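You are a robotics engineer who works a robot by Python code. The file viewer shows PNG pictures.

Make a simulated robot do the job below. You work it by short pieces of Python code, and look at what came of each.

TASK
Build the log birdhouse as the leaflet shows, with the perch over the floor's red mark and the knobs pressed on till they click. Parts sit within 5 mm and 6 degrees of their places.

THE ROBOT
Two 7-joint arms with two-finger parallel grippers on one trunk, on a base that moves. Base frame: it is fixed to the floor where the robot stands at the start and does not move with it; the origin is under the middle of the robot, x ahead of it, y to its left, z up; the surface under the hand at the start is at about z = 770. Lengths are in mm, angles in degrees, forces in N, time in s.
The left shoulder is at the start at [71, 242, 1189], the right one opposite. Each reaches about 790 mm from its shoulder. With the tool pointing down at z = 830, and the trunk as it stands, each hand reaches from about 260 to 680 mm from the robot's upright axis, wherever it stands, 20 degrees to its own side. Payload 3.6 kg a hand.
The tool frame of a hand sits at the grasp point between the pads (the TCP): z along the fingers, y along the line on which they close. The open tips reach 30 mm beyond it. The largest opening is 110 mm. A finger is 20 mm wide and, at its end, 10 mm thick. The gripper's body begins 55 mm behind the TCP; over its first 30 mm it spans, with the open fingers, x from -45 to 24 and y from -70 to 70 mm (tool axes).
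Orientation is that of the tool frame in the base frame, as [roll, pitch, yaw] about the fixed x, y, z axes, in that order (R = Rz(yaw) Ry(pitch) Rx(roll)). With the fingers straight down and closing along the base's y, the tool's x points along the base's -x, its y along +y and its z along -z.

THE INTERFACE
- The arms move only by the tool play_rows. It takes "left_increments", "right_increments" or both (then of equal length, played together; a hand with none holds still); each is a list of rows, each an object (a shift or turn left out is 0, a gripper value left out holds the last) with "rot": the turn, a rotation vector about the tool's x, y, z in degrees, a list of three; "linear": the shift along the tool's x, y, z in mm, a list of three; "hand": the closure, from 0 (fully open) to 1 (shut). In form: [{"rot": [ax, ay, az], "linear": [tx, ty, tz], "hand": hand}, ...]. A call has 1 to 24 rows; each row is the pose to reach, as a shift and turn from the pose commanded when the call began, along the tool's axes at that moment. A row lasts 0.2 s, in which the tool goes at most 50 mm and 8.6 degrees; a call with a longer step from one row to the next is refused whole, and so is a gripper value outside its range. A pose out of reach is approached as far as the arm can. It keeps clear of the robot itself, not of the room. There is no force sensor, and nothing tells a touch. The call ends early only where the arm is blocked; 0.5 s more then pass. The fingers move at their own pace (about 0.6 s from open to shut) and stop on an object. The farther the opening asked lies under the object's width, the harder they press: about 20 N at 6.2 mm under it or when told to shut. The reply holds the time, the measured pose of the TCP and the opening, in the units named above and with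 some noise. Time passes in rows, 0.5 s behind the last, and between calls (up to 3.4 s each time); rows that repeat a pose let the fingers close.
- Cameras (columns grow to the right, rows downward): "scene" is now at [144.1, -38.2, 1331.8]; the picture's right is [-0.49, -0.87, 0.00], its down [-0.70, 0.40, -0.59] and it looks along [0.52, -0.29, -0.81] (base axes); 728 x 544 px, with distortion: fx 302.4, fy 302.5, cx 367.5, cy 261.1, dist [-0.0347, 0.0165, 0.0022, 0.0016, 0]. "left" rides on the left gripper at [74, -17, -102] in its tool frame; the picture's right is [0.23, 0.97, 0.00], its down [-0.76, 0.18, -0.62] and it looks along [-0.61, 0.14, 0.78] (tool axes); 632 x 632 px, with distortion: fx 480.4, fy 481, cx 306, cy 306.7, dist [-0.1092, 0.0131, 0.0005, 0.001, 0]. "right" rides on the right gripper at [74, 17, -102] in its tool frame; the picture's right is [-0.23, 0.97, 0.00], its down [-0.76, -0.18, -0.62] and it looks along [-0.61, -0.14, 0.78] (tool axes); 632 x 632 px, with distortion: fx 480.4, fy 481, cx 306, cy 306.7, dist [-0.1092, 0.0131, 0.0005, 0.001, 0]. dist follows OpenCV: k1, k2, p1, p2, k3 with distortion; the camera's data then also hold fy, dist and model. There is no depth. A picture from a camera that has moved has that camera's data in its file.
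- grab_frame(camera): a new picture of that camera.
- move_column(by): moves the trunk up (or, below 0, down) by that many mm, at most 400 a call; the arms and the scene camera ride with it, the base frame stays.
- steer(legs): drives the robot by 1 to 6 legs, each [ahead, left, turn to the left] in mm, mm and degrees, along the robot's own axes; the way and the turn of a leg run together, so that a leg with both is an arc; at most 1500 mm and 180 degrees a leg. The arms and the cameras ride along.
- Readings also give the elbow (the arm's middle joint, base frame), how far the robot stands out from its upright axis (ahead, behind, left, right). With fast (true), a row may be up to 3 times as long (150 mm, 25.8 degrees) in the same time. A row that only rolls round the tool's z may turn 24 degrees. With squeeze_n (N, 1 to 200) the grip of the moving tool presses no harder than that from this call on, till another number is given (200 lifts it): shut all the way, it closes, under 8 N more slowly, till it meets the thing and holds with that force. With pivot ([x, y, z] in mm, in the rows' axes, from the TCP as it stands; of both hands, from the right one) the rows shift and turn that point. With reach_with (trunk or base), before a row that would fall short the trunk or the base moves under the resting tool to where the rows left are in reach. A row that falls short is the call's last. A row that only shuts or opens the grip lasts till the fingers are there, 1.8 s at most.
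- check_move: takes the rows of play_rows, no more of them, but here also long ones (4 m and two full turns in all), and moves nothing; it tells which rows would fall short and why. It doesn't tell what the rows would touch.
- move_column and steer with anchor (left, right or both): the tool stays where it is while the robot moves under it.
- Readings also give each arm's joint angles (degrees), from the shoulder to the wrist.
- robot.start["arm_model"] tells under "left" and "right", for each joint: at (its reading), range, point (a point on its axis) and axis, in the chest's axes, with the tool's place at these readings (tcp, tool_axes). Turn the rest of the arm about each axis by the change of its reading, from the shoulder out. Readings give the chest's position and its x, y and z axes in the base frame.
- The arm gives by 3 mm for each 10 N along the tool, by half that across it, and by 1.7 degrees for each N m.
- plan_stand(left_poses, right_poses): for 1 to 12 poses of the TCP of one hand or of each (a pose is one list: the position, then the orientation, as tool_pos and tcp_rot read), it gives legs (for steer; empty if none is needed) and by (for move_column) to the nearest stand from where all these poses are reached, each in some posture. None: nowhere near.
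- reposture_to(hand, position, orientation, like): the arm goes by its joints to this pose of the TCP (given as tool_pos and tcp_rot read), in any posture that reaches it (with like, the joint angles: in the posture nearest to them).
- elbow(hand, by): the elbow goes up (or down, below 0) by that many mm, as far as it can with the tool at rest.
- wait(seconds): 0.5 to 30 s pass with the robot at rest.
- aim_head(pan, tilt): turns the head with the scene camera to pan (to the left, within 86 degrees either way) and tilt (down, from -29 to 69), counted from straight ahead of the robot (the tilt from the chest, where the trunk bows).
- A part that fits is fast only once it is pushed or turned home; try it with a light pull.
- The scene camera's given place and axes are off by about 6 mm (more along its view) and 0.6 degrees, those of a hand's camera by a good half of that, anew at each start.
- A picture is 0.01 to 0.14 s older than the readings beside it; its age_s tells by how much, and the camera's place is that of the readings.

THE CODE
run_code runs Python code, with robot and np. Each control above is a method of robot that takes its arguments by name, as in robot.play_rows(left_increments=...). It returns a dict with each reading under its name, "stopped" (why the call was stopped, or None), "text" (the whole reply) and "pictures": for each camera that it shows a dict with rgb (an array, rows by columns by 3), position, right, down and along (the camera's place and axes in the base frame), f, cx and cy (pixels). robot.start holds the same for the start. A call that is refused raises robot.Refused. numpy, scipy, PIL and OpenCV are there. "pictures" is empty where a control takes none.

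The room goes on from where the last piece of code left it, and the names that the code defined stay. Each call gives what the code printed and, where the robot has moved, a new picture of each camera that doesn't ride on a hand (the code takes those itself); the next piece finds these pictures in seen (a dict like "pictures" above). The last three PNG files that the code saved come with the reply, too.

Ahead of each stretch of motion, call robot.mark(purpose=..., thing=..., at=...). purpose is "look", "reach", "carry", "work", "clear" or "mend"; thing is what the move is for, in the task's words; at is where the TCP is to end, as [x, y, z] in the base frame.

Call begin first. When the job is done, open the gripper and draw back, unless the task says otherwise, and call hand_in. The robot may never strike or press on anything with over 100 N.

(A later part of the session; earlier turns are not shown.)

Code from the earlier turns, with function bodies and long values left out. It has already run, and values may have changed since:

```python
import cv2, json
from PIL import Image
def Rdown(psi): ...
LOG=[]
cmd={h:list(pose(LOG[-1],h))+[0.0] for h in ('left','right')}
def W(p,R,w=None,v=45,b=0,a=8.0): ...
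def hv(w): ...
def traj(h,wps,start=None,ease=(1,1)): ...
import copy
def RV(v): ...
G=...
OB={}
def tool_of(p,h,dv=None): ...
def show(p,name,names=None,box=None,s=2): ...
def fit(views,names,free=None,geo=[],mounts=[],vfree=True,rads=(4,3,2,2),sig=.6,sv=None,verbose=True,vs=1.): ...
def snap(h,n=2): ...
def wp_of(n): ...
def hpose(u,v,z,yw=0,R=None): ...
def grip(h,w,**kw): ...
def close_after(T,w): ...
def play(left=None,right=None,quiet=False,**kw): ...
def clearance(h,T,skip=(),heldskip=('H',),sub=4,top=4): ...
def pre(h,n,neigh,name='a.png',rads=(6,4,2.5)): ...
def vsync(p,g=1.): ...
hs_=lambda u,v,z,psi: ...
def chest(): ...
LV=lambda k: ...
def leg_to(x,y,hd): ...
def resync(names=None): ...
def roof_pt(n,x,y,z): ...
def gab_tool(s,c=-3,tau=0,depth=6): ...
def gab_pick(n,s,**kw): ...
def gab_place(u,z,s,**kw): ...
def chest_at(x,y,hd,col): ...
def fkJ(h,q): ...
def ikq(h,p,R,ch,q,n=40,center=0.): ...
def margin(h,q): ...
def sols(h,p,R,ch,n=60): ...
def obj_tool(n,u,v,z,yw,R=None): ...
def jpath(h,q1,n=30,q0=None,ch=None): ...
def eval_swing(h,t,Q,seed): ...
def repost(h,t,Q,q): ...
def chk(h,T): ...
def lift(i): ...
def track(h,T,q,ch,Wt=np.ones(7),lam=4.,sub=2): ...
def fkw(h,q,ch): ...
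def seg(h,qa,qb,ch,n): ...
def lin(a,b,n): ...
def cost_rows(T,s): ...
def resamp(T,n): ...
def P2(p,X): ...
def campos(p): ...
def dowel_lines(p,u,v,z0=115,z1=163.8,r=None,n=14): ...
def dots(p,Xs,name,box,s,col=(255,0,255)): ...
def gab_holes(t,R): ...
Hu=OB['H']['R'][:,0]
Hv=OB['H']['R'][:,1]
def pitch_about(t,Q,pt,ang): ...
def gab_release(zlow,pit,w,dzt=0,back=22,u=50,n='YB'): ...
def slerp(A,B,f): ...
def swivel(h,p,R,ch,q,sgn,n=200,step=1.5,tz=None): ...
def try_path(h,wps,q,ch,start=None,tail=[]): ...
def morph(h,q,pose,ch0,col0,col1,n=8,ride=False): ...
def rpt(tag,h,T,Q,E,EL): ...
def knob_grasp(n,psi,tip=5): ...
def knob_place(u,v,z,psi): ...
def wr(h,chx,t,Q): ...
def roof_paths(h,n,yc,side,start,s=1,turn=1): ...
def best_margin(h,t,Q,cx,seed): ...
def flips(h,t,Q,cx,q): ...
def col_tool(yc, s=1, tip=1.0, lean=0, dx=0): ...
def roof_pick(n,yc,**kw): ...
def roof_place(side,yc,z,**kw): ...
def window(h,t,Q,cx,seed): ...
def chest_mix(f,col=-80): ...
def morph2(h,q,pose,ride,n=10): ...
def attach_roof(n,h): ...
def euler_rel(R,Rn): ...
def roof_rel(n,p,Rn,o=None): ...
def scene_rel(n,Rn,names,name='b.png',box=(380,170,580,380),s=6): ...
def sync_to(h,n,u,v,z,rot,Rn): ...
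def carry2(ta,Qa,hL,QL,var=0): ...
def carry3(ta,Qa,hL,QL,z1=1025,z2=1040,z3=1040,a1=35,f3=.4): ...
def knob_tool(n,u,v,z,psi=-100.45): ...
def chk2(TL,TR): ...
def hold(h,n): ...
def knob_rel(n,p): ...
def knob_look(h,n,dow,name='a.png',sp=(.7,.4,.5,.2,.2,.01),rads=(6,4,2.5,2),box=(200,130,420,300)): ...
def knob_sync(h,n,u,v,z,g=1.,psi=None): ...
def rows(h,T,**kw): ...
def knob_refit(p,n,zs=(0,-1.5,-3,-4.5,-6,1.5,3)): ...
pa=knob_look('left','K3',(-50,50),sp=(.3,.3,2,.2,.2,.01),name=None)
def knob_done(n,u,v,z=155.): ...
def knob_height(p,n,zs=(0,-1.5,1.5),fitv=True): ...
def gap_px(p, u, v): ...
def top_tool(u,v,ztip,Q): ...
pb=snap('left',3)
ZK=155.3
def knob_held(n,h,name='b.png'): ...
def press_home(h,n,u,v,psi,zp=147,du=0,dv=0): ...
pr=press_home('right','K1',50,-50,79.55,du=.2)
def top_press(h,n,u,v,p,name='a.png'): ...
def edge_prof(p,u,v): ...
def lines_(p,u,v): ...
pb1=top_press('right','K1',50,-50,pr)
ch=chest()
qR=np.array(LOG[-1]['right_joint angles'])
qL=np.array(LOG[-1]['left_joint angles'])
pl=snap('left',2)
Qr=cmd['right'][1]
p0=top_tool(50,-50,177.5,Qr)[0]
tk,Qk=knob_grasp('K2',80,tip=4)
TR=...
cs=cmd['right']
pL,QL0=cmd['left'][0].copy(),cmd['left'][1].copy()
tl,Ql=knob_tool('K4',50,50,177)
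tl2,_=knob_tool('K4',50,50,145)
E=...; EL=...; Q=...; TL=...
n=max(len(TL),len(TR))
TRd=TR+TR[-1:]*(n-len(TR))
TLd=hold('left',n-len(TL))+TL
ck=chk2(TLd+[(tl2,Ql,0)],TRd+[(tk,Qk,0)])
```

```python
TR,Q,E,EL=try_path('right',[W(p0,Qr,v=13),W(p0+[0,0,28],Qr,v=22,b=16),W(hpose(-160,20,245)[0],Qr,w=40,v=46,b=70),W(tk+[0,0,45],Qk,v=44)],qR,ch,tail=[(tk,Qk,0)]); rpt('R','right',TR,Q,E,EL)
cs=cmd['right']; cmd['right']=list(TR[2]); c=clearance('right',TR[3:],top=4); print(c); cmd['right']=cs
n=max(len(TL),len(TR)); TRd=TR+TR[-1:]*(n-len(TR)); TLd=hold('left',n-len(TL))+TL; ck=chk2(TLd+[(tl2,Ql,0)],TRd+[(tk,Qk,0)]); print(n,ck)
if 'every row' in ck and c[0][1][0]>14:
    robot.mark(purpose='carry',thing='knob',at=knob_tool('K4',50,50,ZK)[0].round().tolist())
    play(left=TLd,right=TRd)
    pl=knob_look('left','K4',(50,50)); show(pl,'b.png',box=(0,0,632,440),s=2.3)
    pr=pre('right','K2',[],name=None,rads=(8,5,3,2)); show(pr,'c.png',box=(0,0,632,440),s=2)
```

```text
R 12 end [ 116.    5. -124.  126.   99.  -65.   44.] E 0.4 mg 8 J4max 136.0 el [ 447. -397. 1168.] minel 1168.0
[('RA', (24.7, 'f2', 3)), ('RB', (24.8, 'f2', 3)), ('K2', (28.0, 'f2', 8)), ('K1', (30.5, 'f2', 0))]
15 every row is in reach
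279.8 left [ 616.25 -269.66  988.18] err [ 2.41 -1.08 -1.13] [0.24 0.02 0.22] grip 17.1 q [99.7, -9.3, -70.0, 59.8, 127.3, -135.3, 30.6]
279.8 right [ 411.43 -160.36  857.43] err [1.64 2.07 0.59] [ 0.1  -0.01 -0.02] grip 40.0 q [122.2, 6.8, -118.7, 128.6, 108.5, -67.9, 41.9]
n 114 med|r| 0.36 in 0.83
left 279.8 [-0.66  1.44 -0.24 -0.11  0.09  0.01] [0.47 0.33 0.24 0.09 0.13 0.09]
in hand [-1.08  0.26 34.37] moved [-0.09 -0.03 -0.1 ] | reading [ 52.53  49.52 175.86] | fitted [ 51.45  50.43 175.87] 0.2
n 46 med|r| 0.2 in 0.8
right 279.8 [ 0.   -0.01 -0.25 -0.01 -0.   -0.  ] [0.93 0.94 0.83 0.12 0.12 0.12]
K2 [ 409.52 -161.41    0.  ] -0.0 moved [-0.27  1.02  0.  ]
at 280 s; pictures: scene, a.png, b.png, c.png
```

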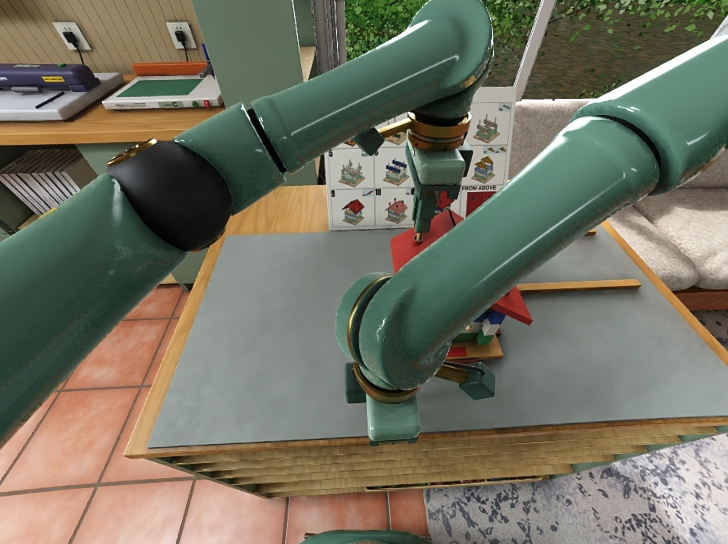

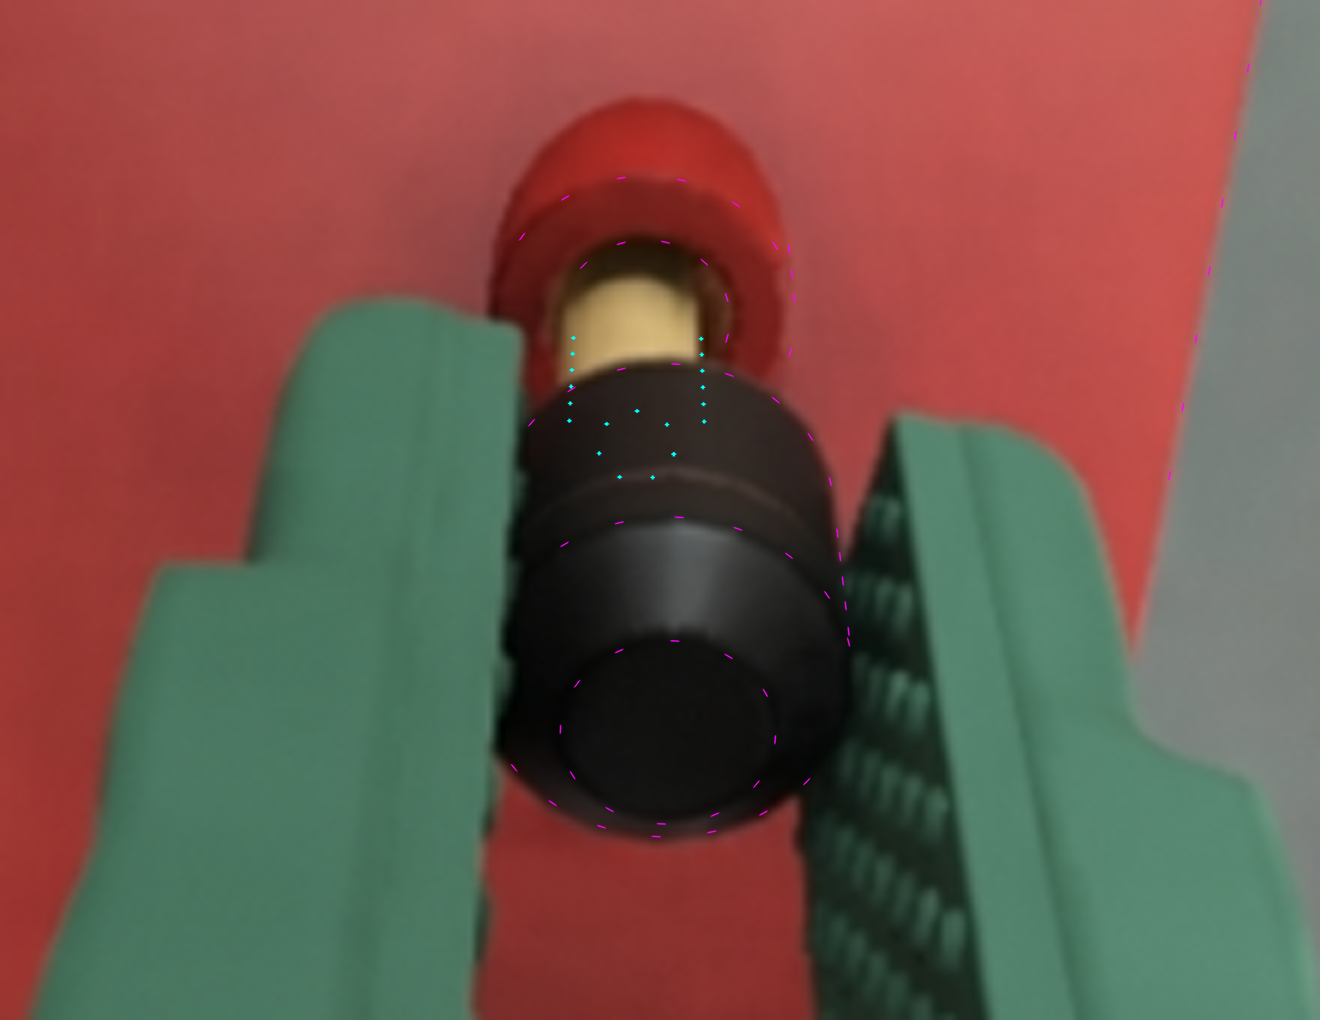

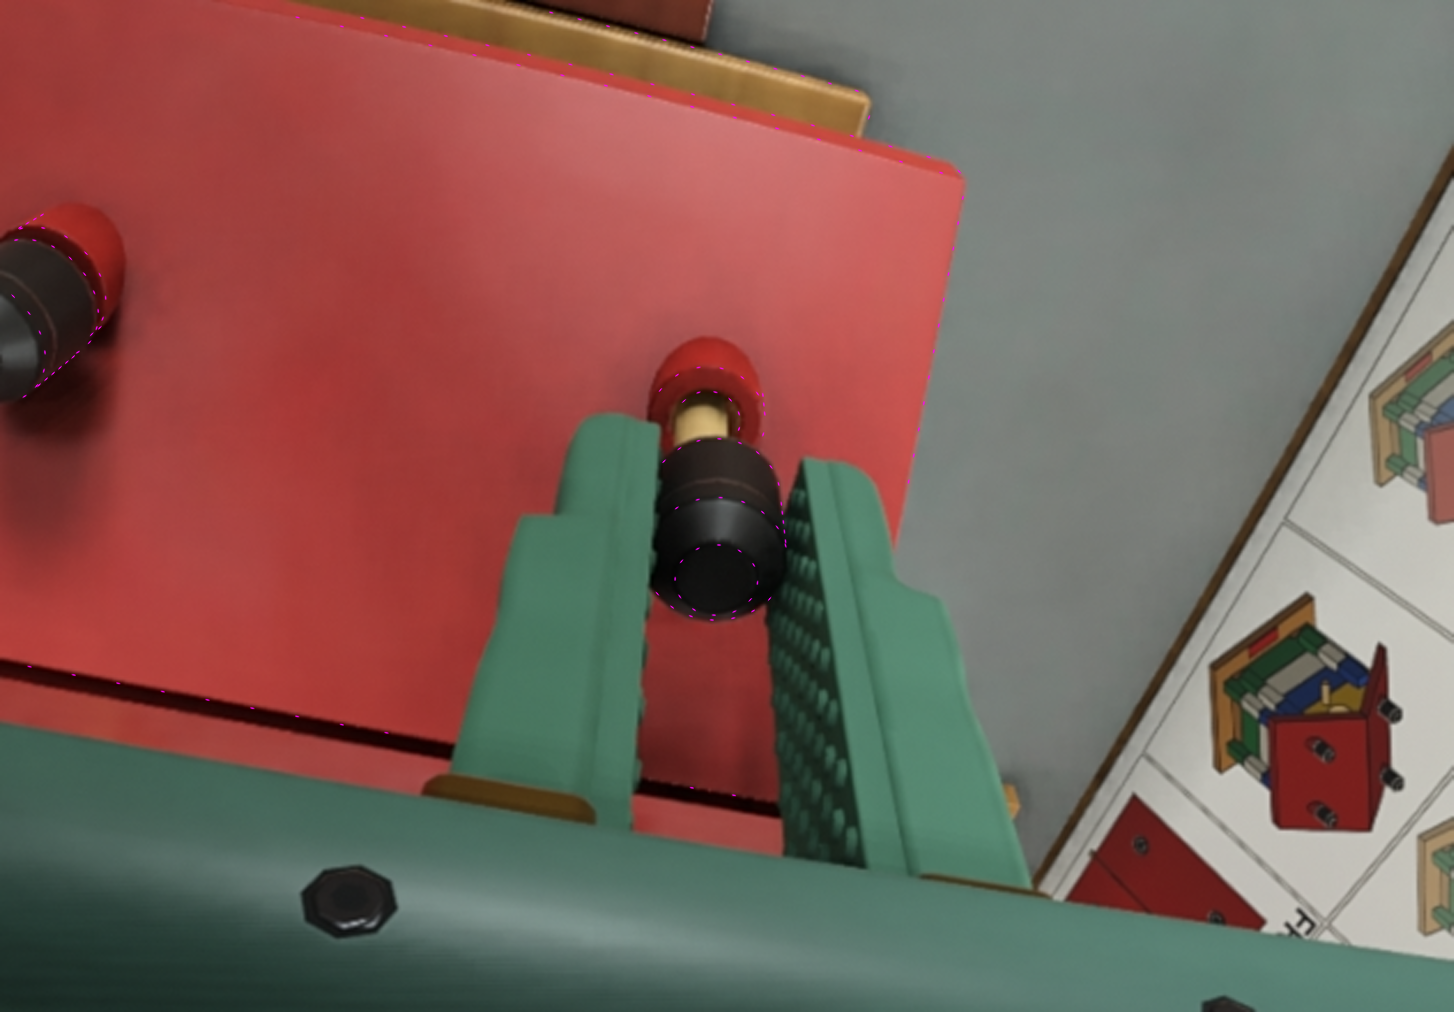

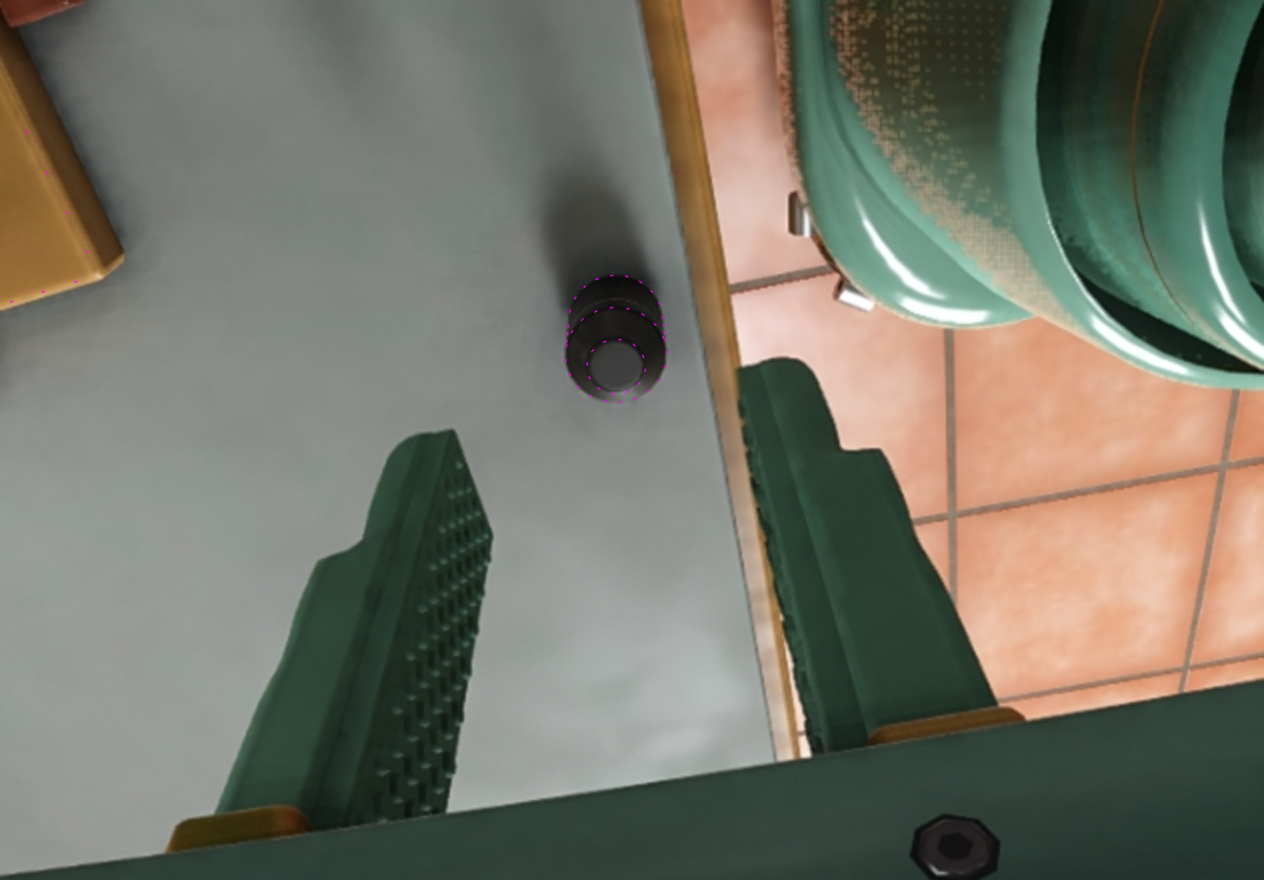

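```python
knob_sync('left','K4',51.8,50.4,175.9,g=.9)
t1,Ql=knob_tool('K4',50,50,171); t2,_=knob_tool('K4',50,50,159)
TL=traj('left',[W(t1,Ql,v=5),W(t2,Ql,v=4.5)],ease=(0,0))
tk,Qk=knob_grasp('K2',80,tip=4.5)
TR=close_after(traj('right',[W(tk+[0,0,24],Qk,v=22,b=5),W(tk,Qk,v=14)]),6); print(len(TL),len(TR),clearance('right',TR[:-1],top=3))
play(left=TL,right=TR)
pl=knob_look('left','K4',(50,50))
pr=knob_held('K2','right')
```

```text
sync [ 1.89  0.15 -1.2 ]
4 5 [('table', (4.5, '', 3)), ('K2', (11.0, 'f1', 1)), ('RA', (26.3, 'body', 0))]
281.5 left [ 614.5  -269.09  969.96] err [ 0.62 -0.59 -1.25] [ 0.18 -0.03 -0.1 ] grip 17.1 q [97.4, -8.6, -70.3, 61.9, 124.6, -133.6, 30.0]
281.5 right [ 408.87 -164.27  810.37] err [-0.65 -2.86 -1.96] [ 0.17  0.05 -0.07] grip 17.1 q [115.7, 5.1, -123.6, 126.4, 99.1, -66.1, 44.6]
n 83 med|r| 0.23 in 0.86
left 281.5 [-0.88  0.99  0.58 -0.19  0.07 -0.07] [0.47 0.31 0.24 0.09 0.14 0.09]
in hand [-1.17  0.17 34.37] moved [-0.09 -0.1  -0.  ] | reading [ 50.71  49.65 157.75] | fitted [ 49.4   49.87 158.58] 0.03
scores [0.48, 0.26, 0.25]
K2 in hand [-1.7   0.02 32.9 ] [-180.     -0.02 -100.  ] sd [0.46 0.23 0.7  0.2  0.2  0.01]
at 282 s; pictures: scene, a.png, b.png
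```

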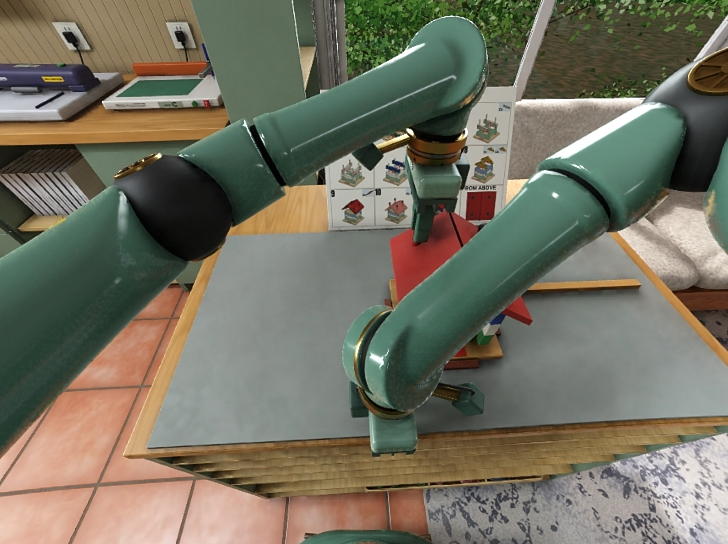

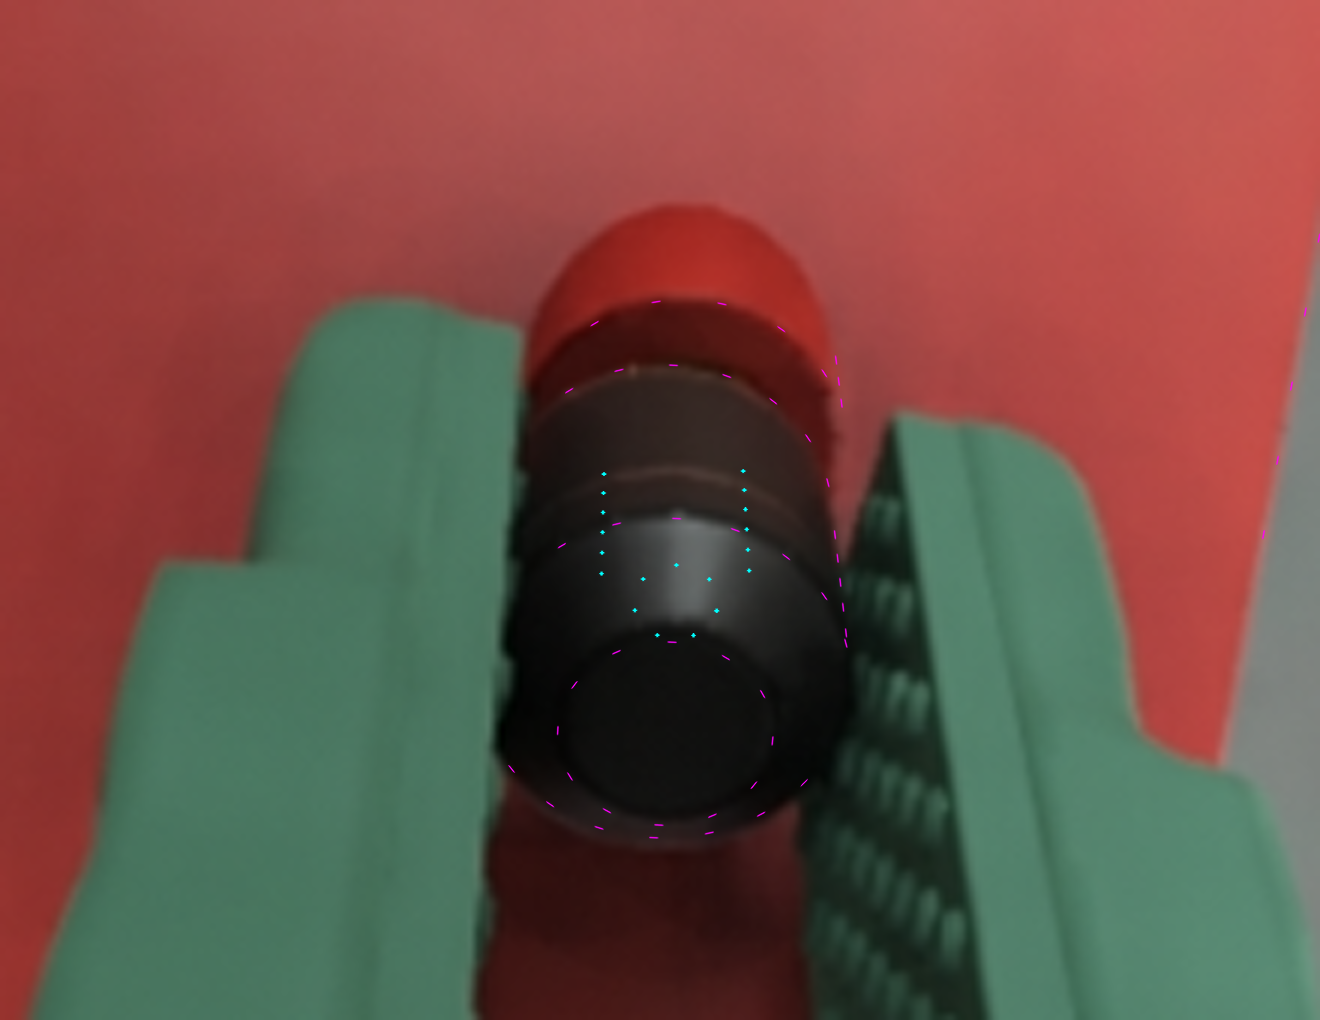

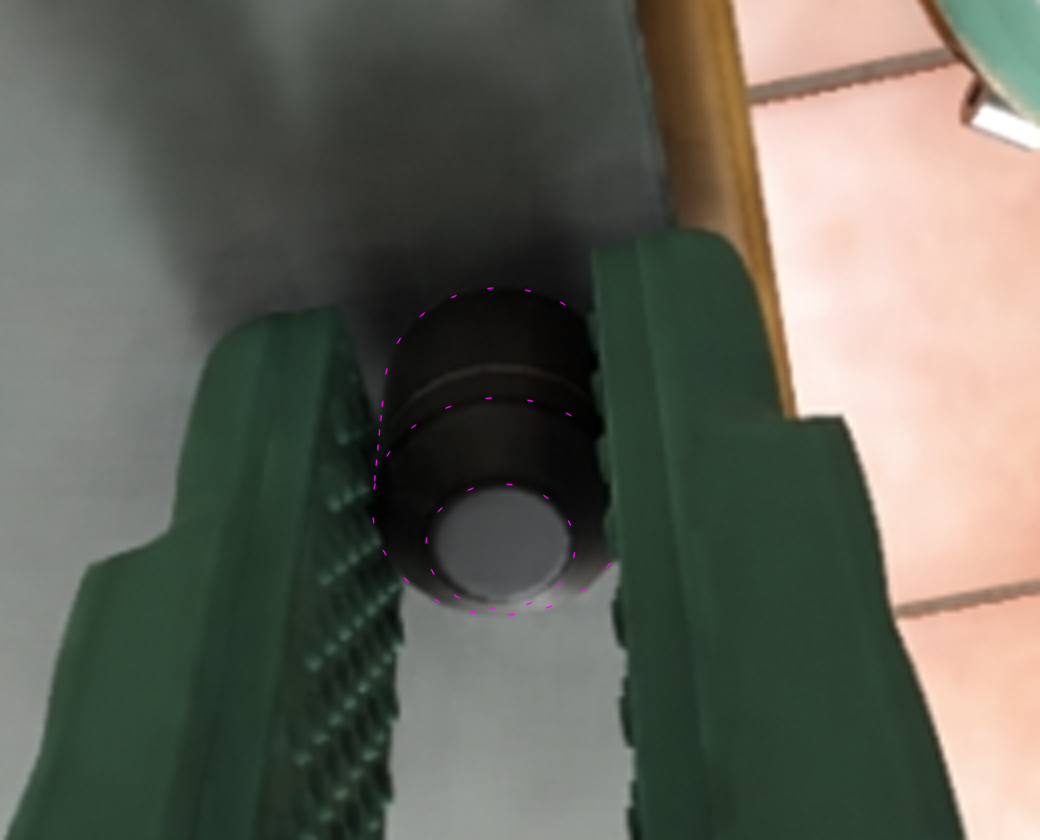

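```python
pl=press_home('left','K4',50,50,-100.45,zp=146.8,dv=-.2)
K4h=copy.deepcopy(OB['K4']); knob_done('K4',50,50,ZK); print(knob_height(pl,'K4',zs=(0,-1.5,1.5,3,5),fitv=False)); print(*lines_(pl,50,50))
```

```text
282.8 stopped None [] err [-0.95  0.43  4.19] grip 17.1
pressing: tcp z 185.7 gives 4.5 mm; knob edge (np.float64(150.5), np.float64(154.9), np.float64(4.4))
283.4 stopped None [] err [-0.45 -0.57 -1.54] grip 17.3
284.5 stopped None [] err [ 0.85  0.53 -2.14] grip 18.0
after pull: tcp rose 4.6 knob edge (np.float64(150.2), np.float64(155.5), np.float64(5.3))
[(0.38, [49.97, 49.99, 155.43], 0.42), (0.36, [49.97, 49.99, 155.5], 0.42), (0.32, [49.99, 49.99, 156.88], 0.45), (0.31, [50.0, 49.99, 156.74], 0.44), (0.26, [50.0, 49.99, 157.51], 0.68)]
rim 150.2 knob edge 156.2 seam 168.1
at 285 s; pictures: scene, a.png
```

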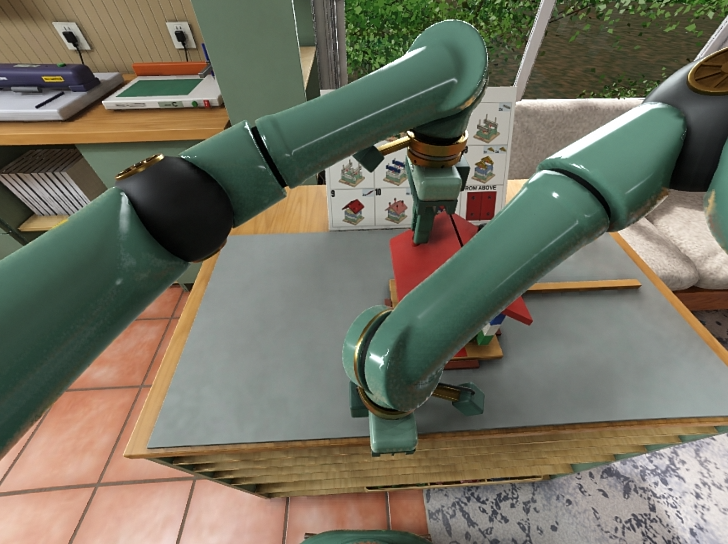

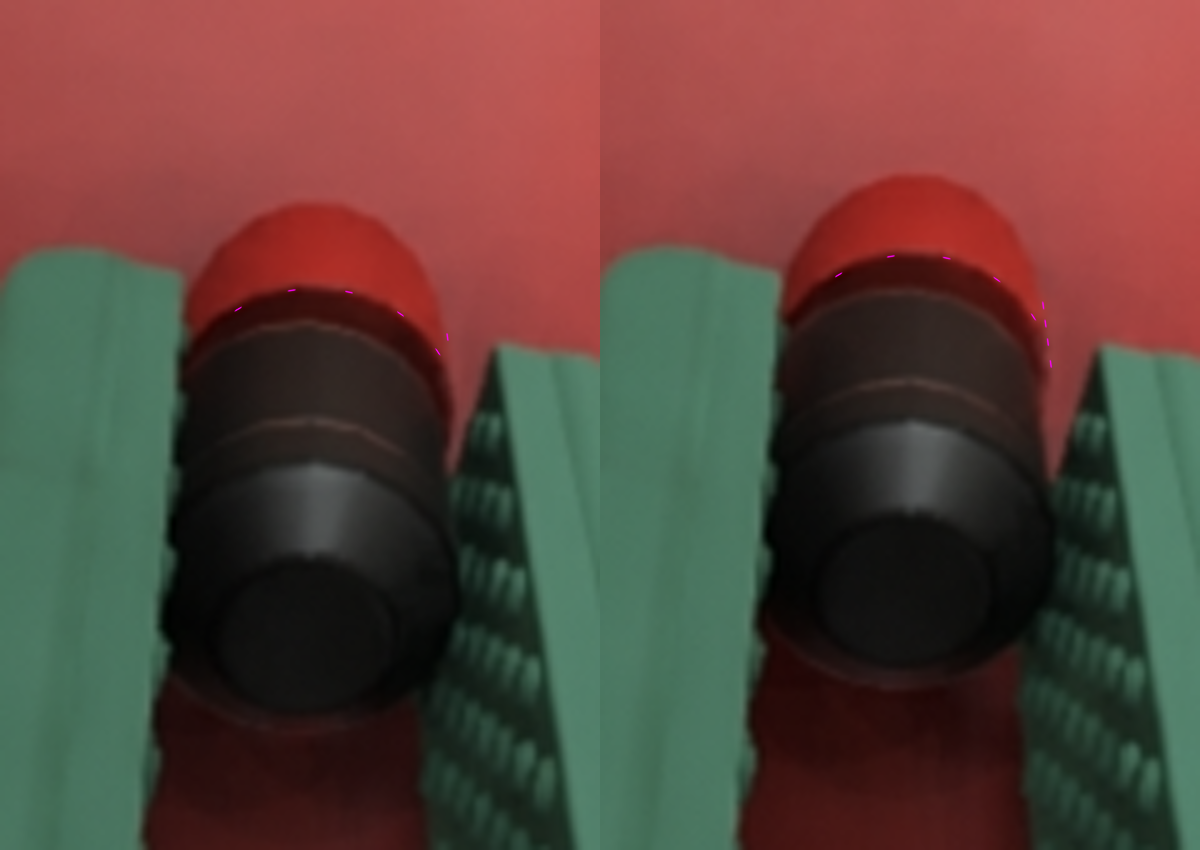

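```python
ch=chest(); qR=np.array(LOG[-1]['right_joint angles']); qL=np.array(LOG[-1]['left_joint angles'])
vsync(pl,.8); vsync(pr,.7)
p0,Q0=cmd['left'][0].copy(),cmd['left'][1].copy(); rest=np.array([590,-10,1005.])
TL=grip('left',36)+traj('left',[W(p0+[0,0,42],Q0,v=22,b=20),W(rest,Q0,w=70,v=42)],start=(p0,Q0,hv(36)))
Q,E,EL=track('left',TL,qL,ch); rpt('L','left',TL,Q,E,EL); cs=cmd['left']; cmd['left']=list(TL[0]); print(clearance('left',TL[1:],top=4)); cmd['left']=cs
pR,QR0=cmd['right'][0].copy(),cmd['right'][1].copy()
tr,Qr=knob_tool('K2',-50,-50,177,79.55); tr2,_=knob_tool('K2',-50,-50,145,79.55)
TR,Q,E,EL=try_path('right',[W(pR+[0,0,60],QR0,v=28,b=45),W(hpose(-140,10,238)[0],Qr,v=42,b=60),W(tr+[0,0,22],Qr,v=32,b=16),W(tr,Qr,v=12)],qR,ch,tail=[(tr2,Qr,0)]); rpt('R','right',TR,Q,E,EL); c=clearance('right',TR[:-1],heldskip=(),top=6); print(c)
n=max(len(TL),len(TR)+2); TLd=TL+TL[-1:]*(n-len(TL)); TRd=hold('right',n-len(TR))+TR; ck=chk2(TLd+TLd[-1:],TRd+[(tr2,Qr,0)]); print(n,ck)
if 'every row' in ck and all(v[0]>13 for k,v in c if k!='table'):
    robot.mark(purpose='carry',thing='knob',at=knob_tool('K2',-50,-50,ZK,79.55)[0].round().tolist())
    play(left=TLd,right=TRd)
    pr=knob_look('right','K2',(-50,-50)); show(pr,'b.png',box=(0,0,632,440),s=2.3)
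```

```text
L 10 end [ 100.   41.  -70.  115.  147. -137.   40.] E 0.5 mg 14 J4max 115.0 el [ 554.  263. 1108.] minel 1091.0
[('RA', (7.1, 'f1', 0)), ('K4', (8.8, 'f1', 1)), ('H', (13.7, 'f1', 1)), ('YB', (14.3, 'f1', 0))]
R 13 end [ 132.   43. -118.  120.  131.  -88.    2.] E 0.3 mg 9 J4max 135.0 el [ 317. -566. 1219.] minel 1175.0
[('table', (6.4, '', 0)), ('H', (15.5, '*K20', 11)), ('RA', (19.6, 'f2', 7)), ('RB', (19.7, 'f2', 7)), ('YF', (25.9, '*K20', 11)), ('B4', (38.1, 'body', 2))]
15 every row is in reach
288.2 left [ 588.3    -8.03 1006.9 ] err [-1.7   1.97  1.9 ] [ 0.22 -0.02  0.07] grip 70.1 q [102.6, 41.4, -73.1, 115.8, 146.7, -133.7, 37.8]
288.2 right [ 496.85 -352.53  987.98] err [-0.33 -1.02  0.25] [-0.15  0.07  0.38] grip 17.2 q [135.9, 43.9, -116.4, 119.0, 137.3, -92.6, 1.6]
n 204 med|r| 0.51 in 0.59
right 288.2 [ 0.18 -0.89  1.25  0.11 -0.03 -0.21] [0.36 0.31 0.26 0.08 0.11 0.07]
in hand [-1.7  -0.01 32.86] moved [-0.   -0.03 -0.04] | reading [-50.17 -51.16 177.24] | fitted [-49.5  -51.8  178.68] 0.07
at 288 s; pictures: scene, a.png, b.png
```

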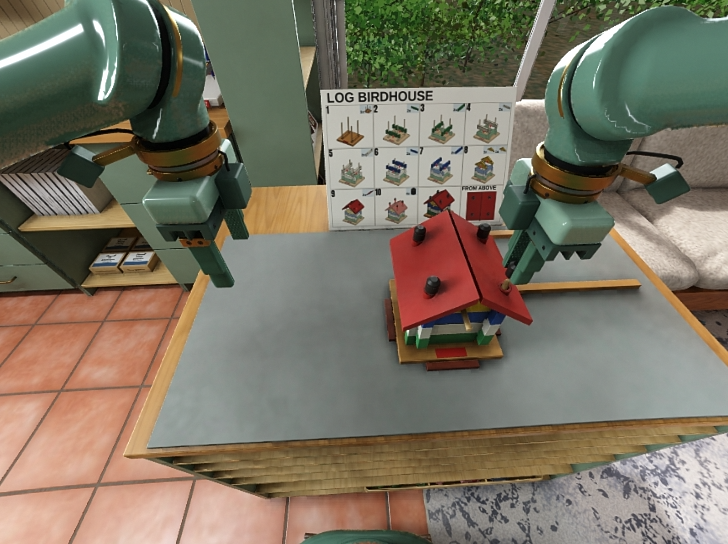

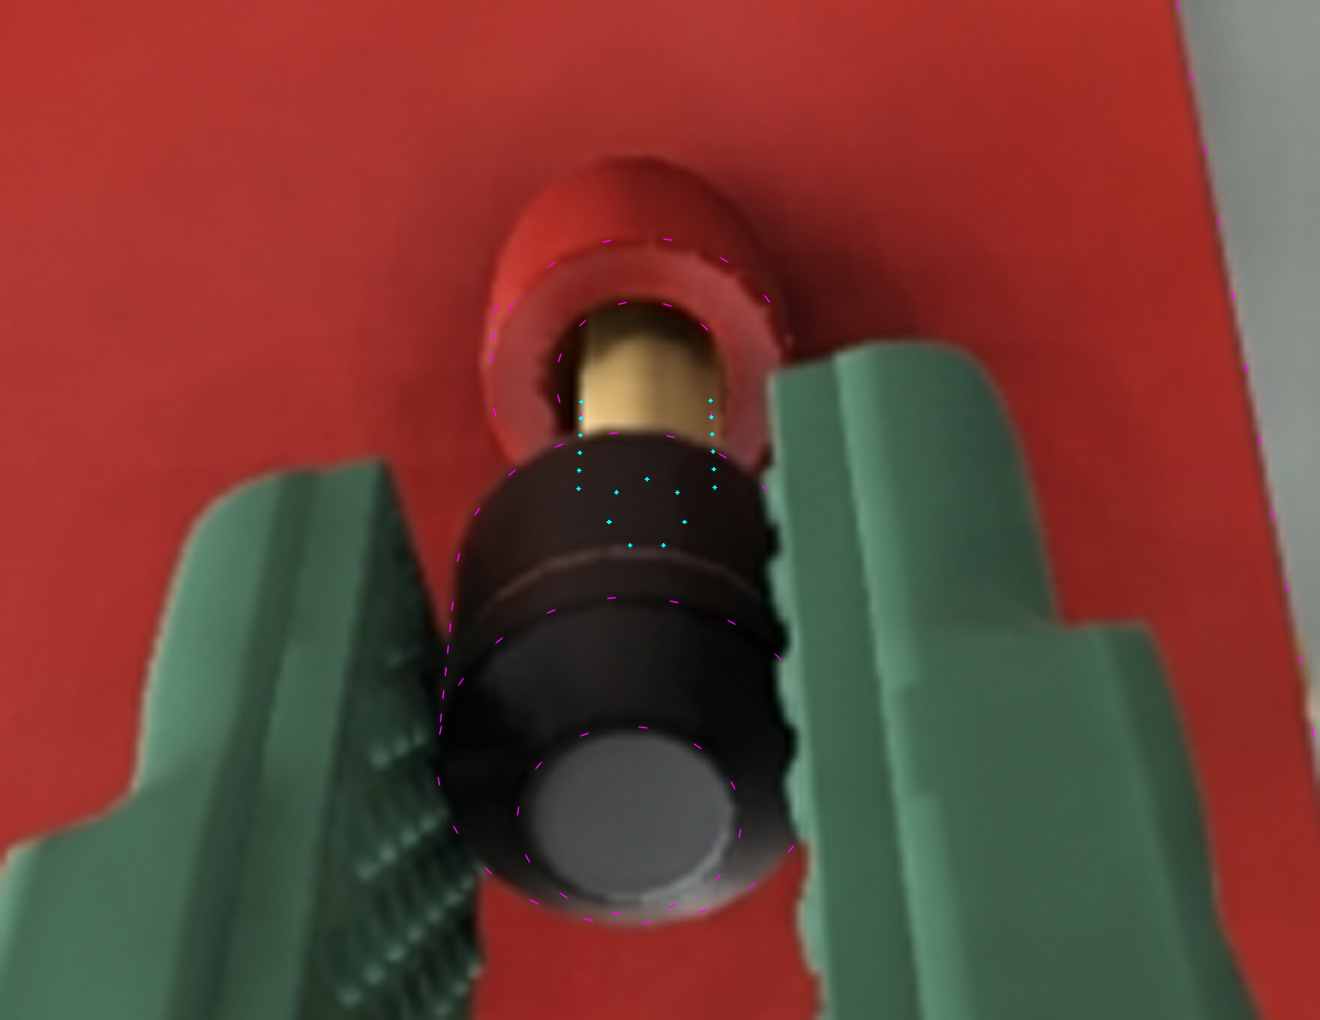

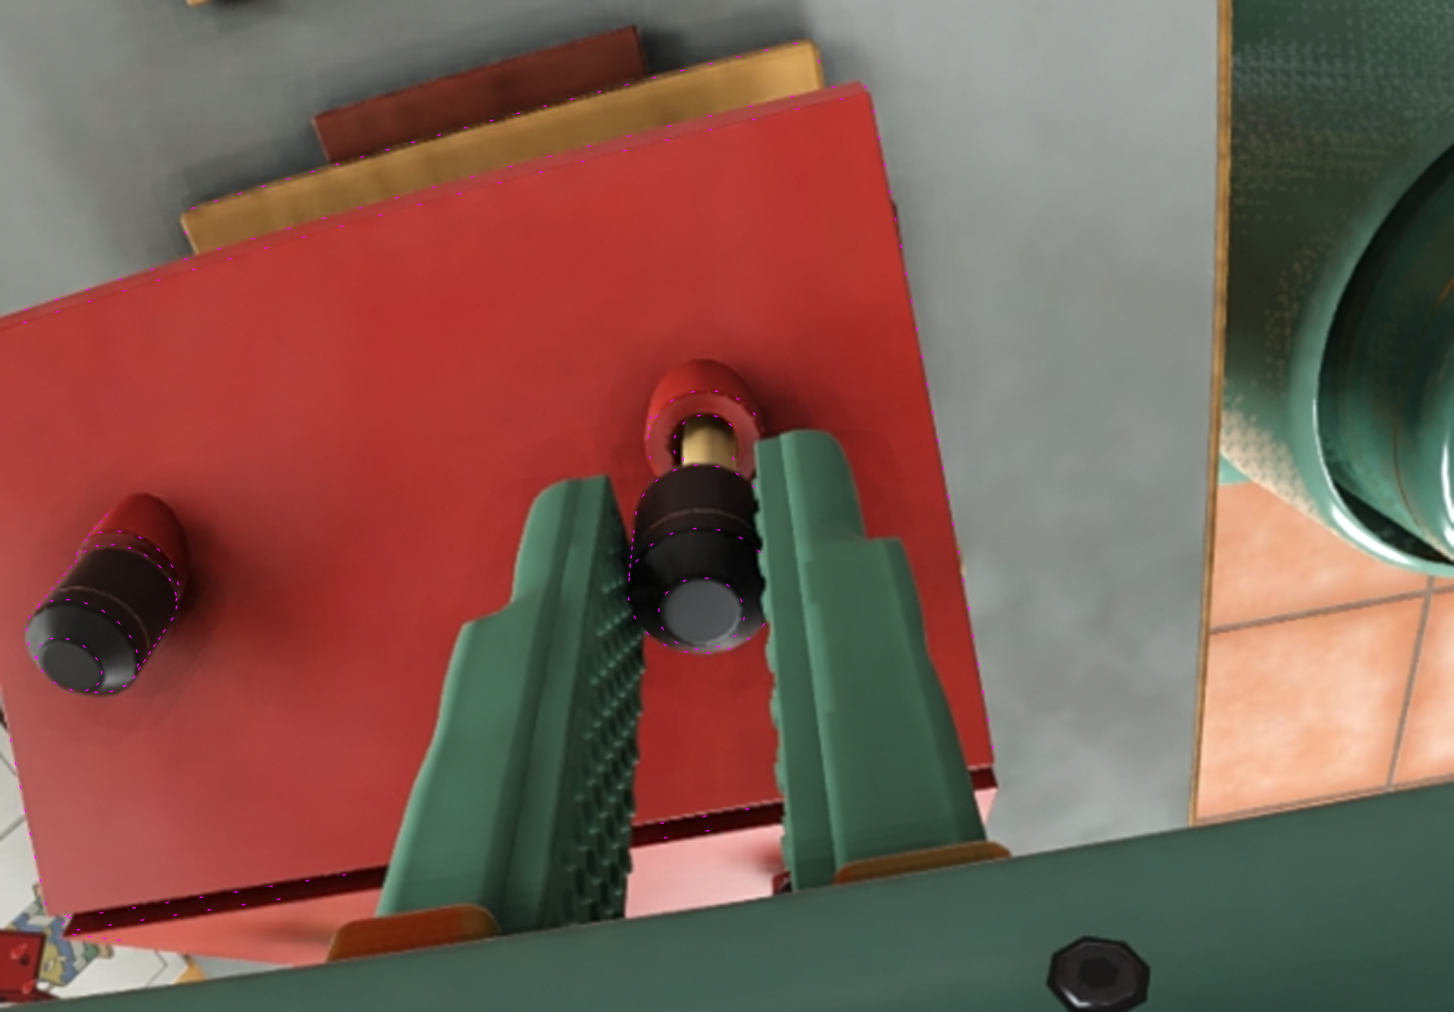

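```python
knob_sync('right','K2',-49.3,-51.7,178.6,g=.85)
t1,Qr=knob_tool('K2',-50,-50,171,79.55); t2,_=knob_tool('K2',-50,-50,159,79.55)
play(right=traj('right',[W(t1,Qr,v=5),W(t2,Qr,v=4.5)],ease=(0,0)))
pr=knob_look('right','K2',(-50,-50))
```

```text
sync [ 0.35 -1.8   1.56]
289.6 right [ 496.15 -350.2   969.16] err [-1.    1.29 -0.54] [-0.41  0.09  0.35] grip 17.2 q [133.3, 43.5, -116.8, 120.0, 133.4, -90.4, 2.5]
n 134 med|r| 0.46 in 0.73
right 289.6 [ 0.56  0.34  0.51 -0.1  -0.03 -0.13] [0.37 0.29 0.28 0.08 0.12 0.08]
in hand [-1.87 -0.08 32.78] moved [-0.17 -0.08 -0.08] | reading [-51.24 -49.15 158.45] | fitted [-50.4  -48.81 158.93] 0.54
at 290 s; pictures: scene, a.png
```

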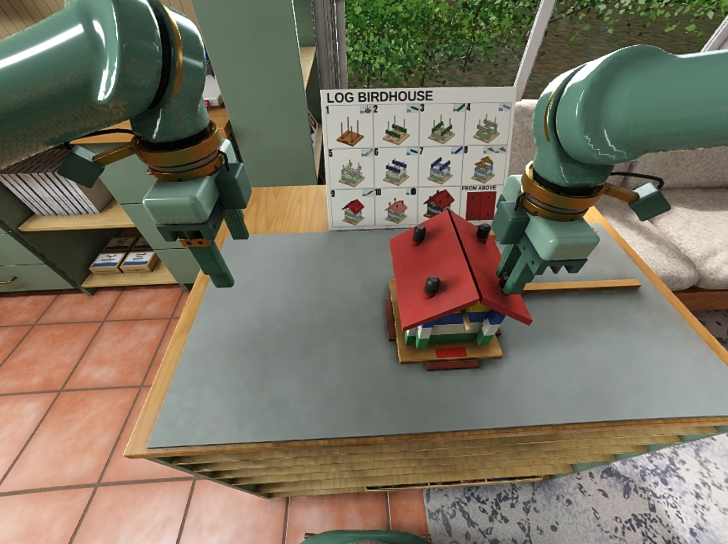

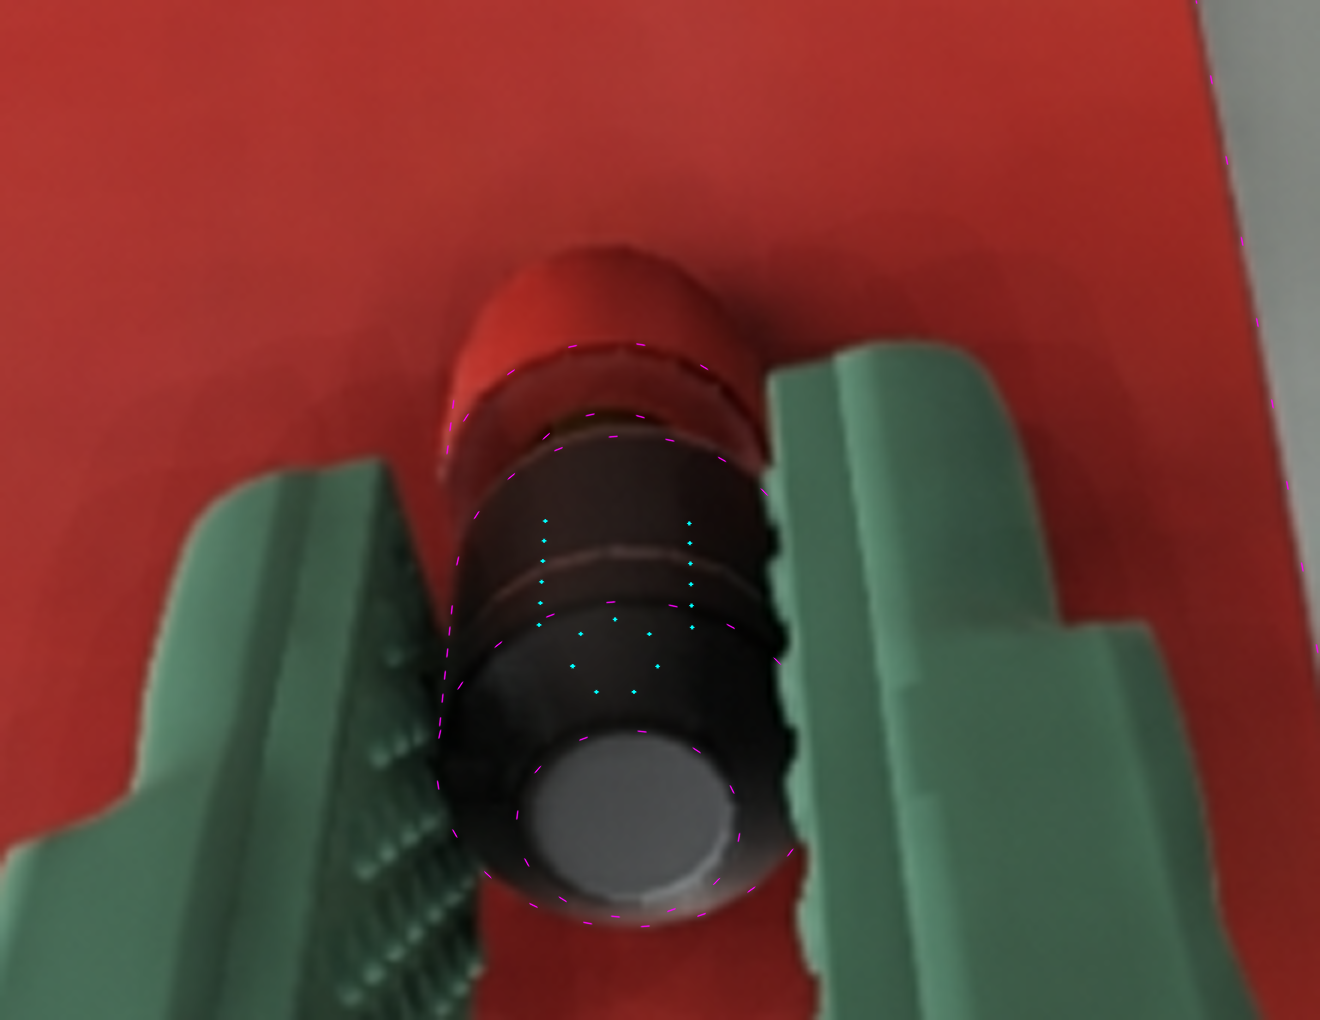

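```python
pr=press_home('right','K2',-50,-50,79.55,zp=147.2,du=.3,dv=-.8)
K2h=copy.deepcopy(OB['K2']); knob_done('K2',-50,-50,ZK); print(knob_height(pr,'K2',zs=(0,-1.5,1.5,3,5),fitv=False)); print(*lines_(pr,-50,-50))
```

```text
290.7 stopped None [] err [0.11 2.69 4.58] grip 17.4
pressing: tcp z 184.8 gives 4.8 mm; knob edge (np.float64(150.7), np.float64(155.9), np.float64(5.2))
291.4 stopped None [] err [ 0.21  2.69 -0.43] grip 17.2
292.4 stopped None [] err [-0.09  1.89 -3.33] grip 18.0
after pull: tcp rose 4.6 knob edge (np.float64(150.7), np.float64(155.9), np.float64(5.2))
[(0.5, [-49.99, -49.99, 156.91], 0.35), (0.48, [-50.01, -49.99, 157.54], 0.39), (0.4, [-49.99, -49.99, 155.73], 0.42), (0.31, [-50.02, -50.0, 153.49], 0.42), (0.27, [-50.0, -49.99, 158.64], 0.58)]
rim 150.7 knob edge 156.7 seam 169.3
at 292 s; pictures: scene, a.png
```

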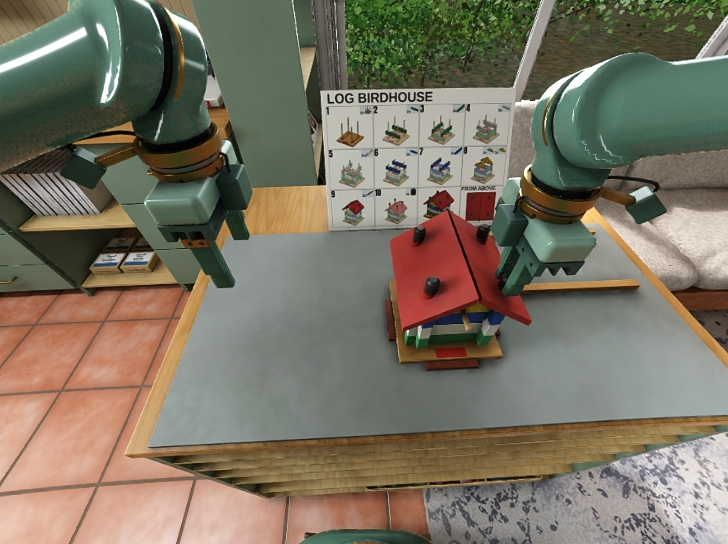

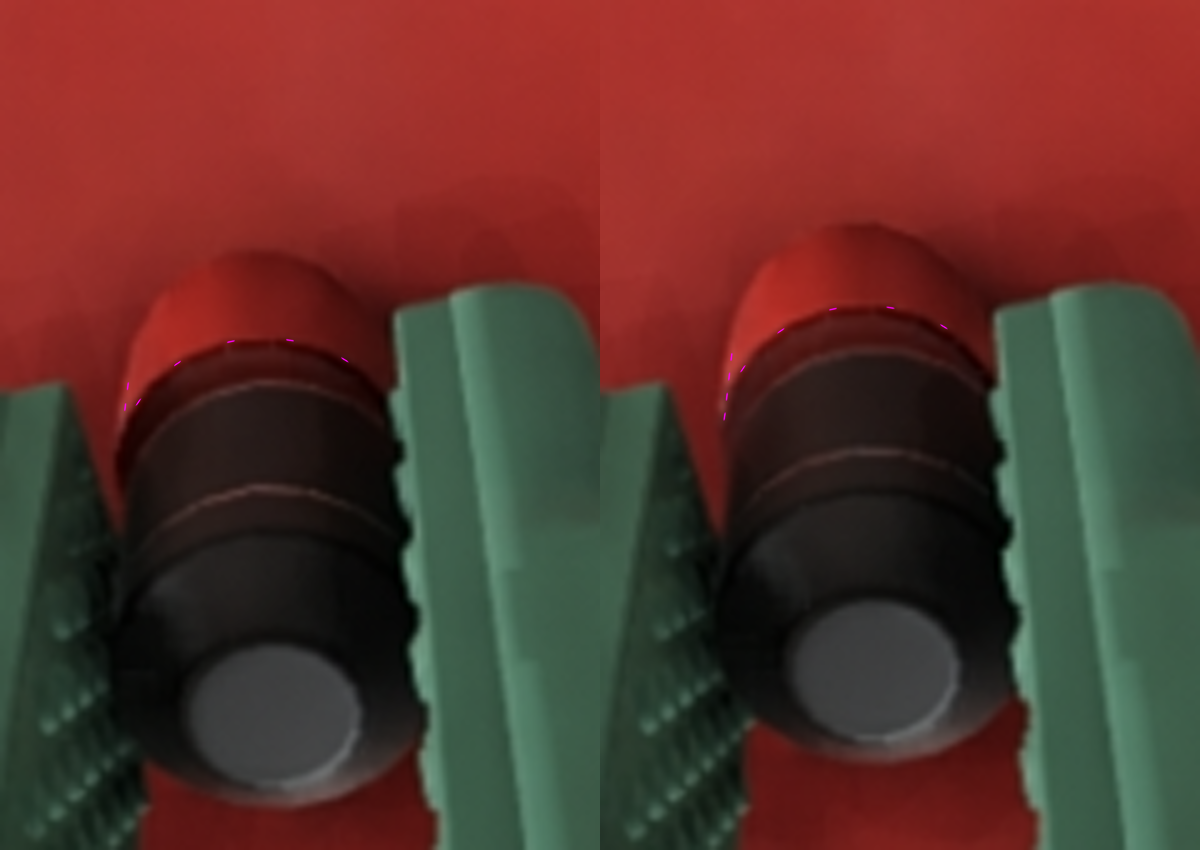

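```python
vsync(pr,.8); p0,Q0=cmd['right'][0].copy(),cmd['right'][1].copy()
restR=hpose(-20,-215,245)[0]; QrR=RV(Hu*28)@Rdown(79.55); print(QrR[:,2])
TR=grip('right',36)+traj('right',[W(p0+[0,0,42],Q0,v=22,b=20),W(restR,QrR,w=70,v=40)],start=(p0,Q0,hv(36)))
cs=cmd['right']; cmd['right']=list(TR[0]); c=clearance('right',TR[1:],top=4); print(c); cmd['right']=cs; ck=chk('right',TR); print(ck)
if 'every row' in ck and QrR[1,2]>0:
    robot.mark(purpose='clear',thing='knob',at=restR.round().tolist())
    play(right=TR)
    pr=snap('right',3); pl=snap('left',3); p2=snap('scene',3)
    Image.fromarray(cv2.resize(pr['rgb'][:420],None,fx=2.2,fy=2.2,interpolation=cv2.INTER_CUBIC)).save('a.png')
    Image.fromarray(cv2.resize(p2['rgb'][80:390,315:560],None,fx=4.4,fy=4.4,interpolation=cv2.INTER_CUBIC)).save('b.png')
```

```text
[ 0.09  0.46 -0.88]
[('RB', (7.1, 'f1', 0)), ('K2', (9.0, 'f2', 0)), ('H', (13.9, 'f2', 0)), ('YF', (13.9, 'f2', 0))]
every row is in reach
295.3 right [ 497.36 -516.47 1023.24] err [0.32 1.05 0.4 ] [ 0.09 -0.21  0.03] grip 70.5 q [129.8, 71.7, -109.7, 97.1, 156.8, -102.1, -37.3]
at 295 s; pictures: scene, a.png, b.png
```

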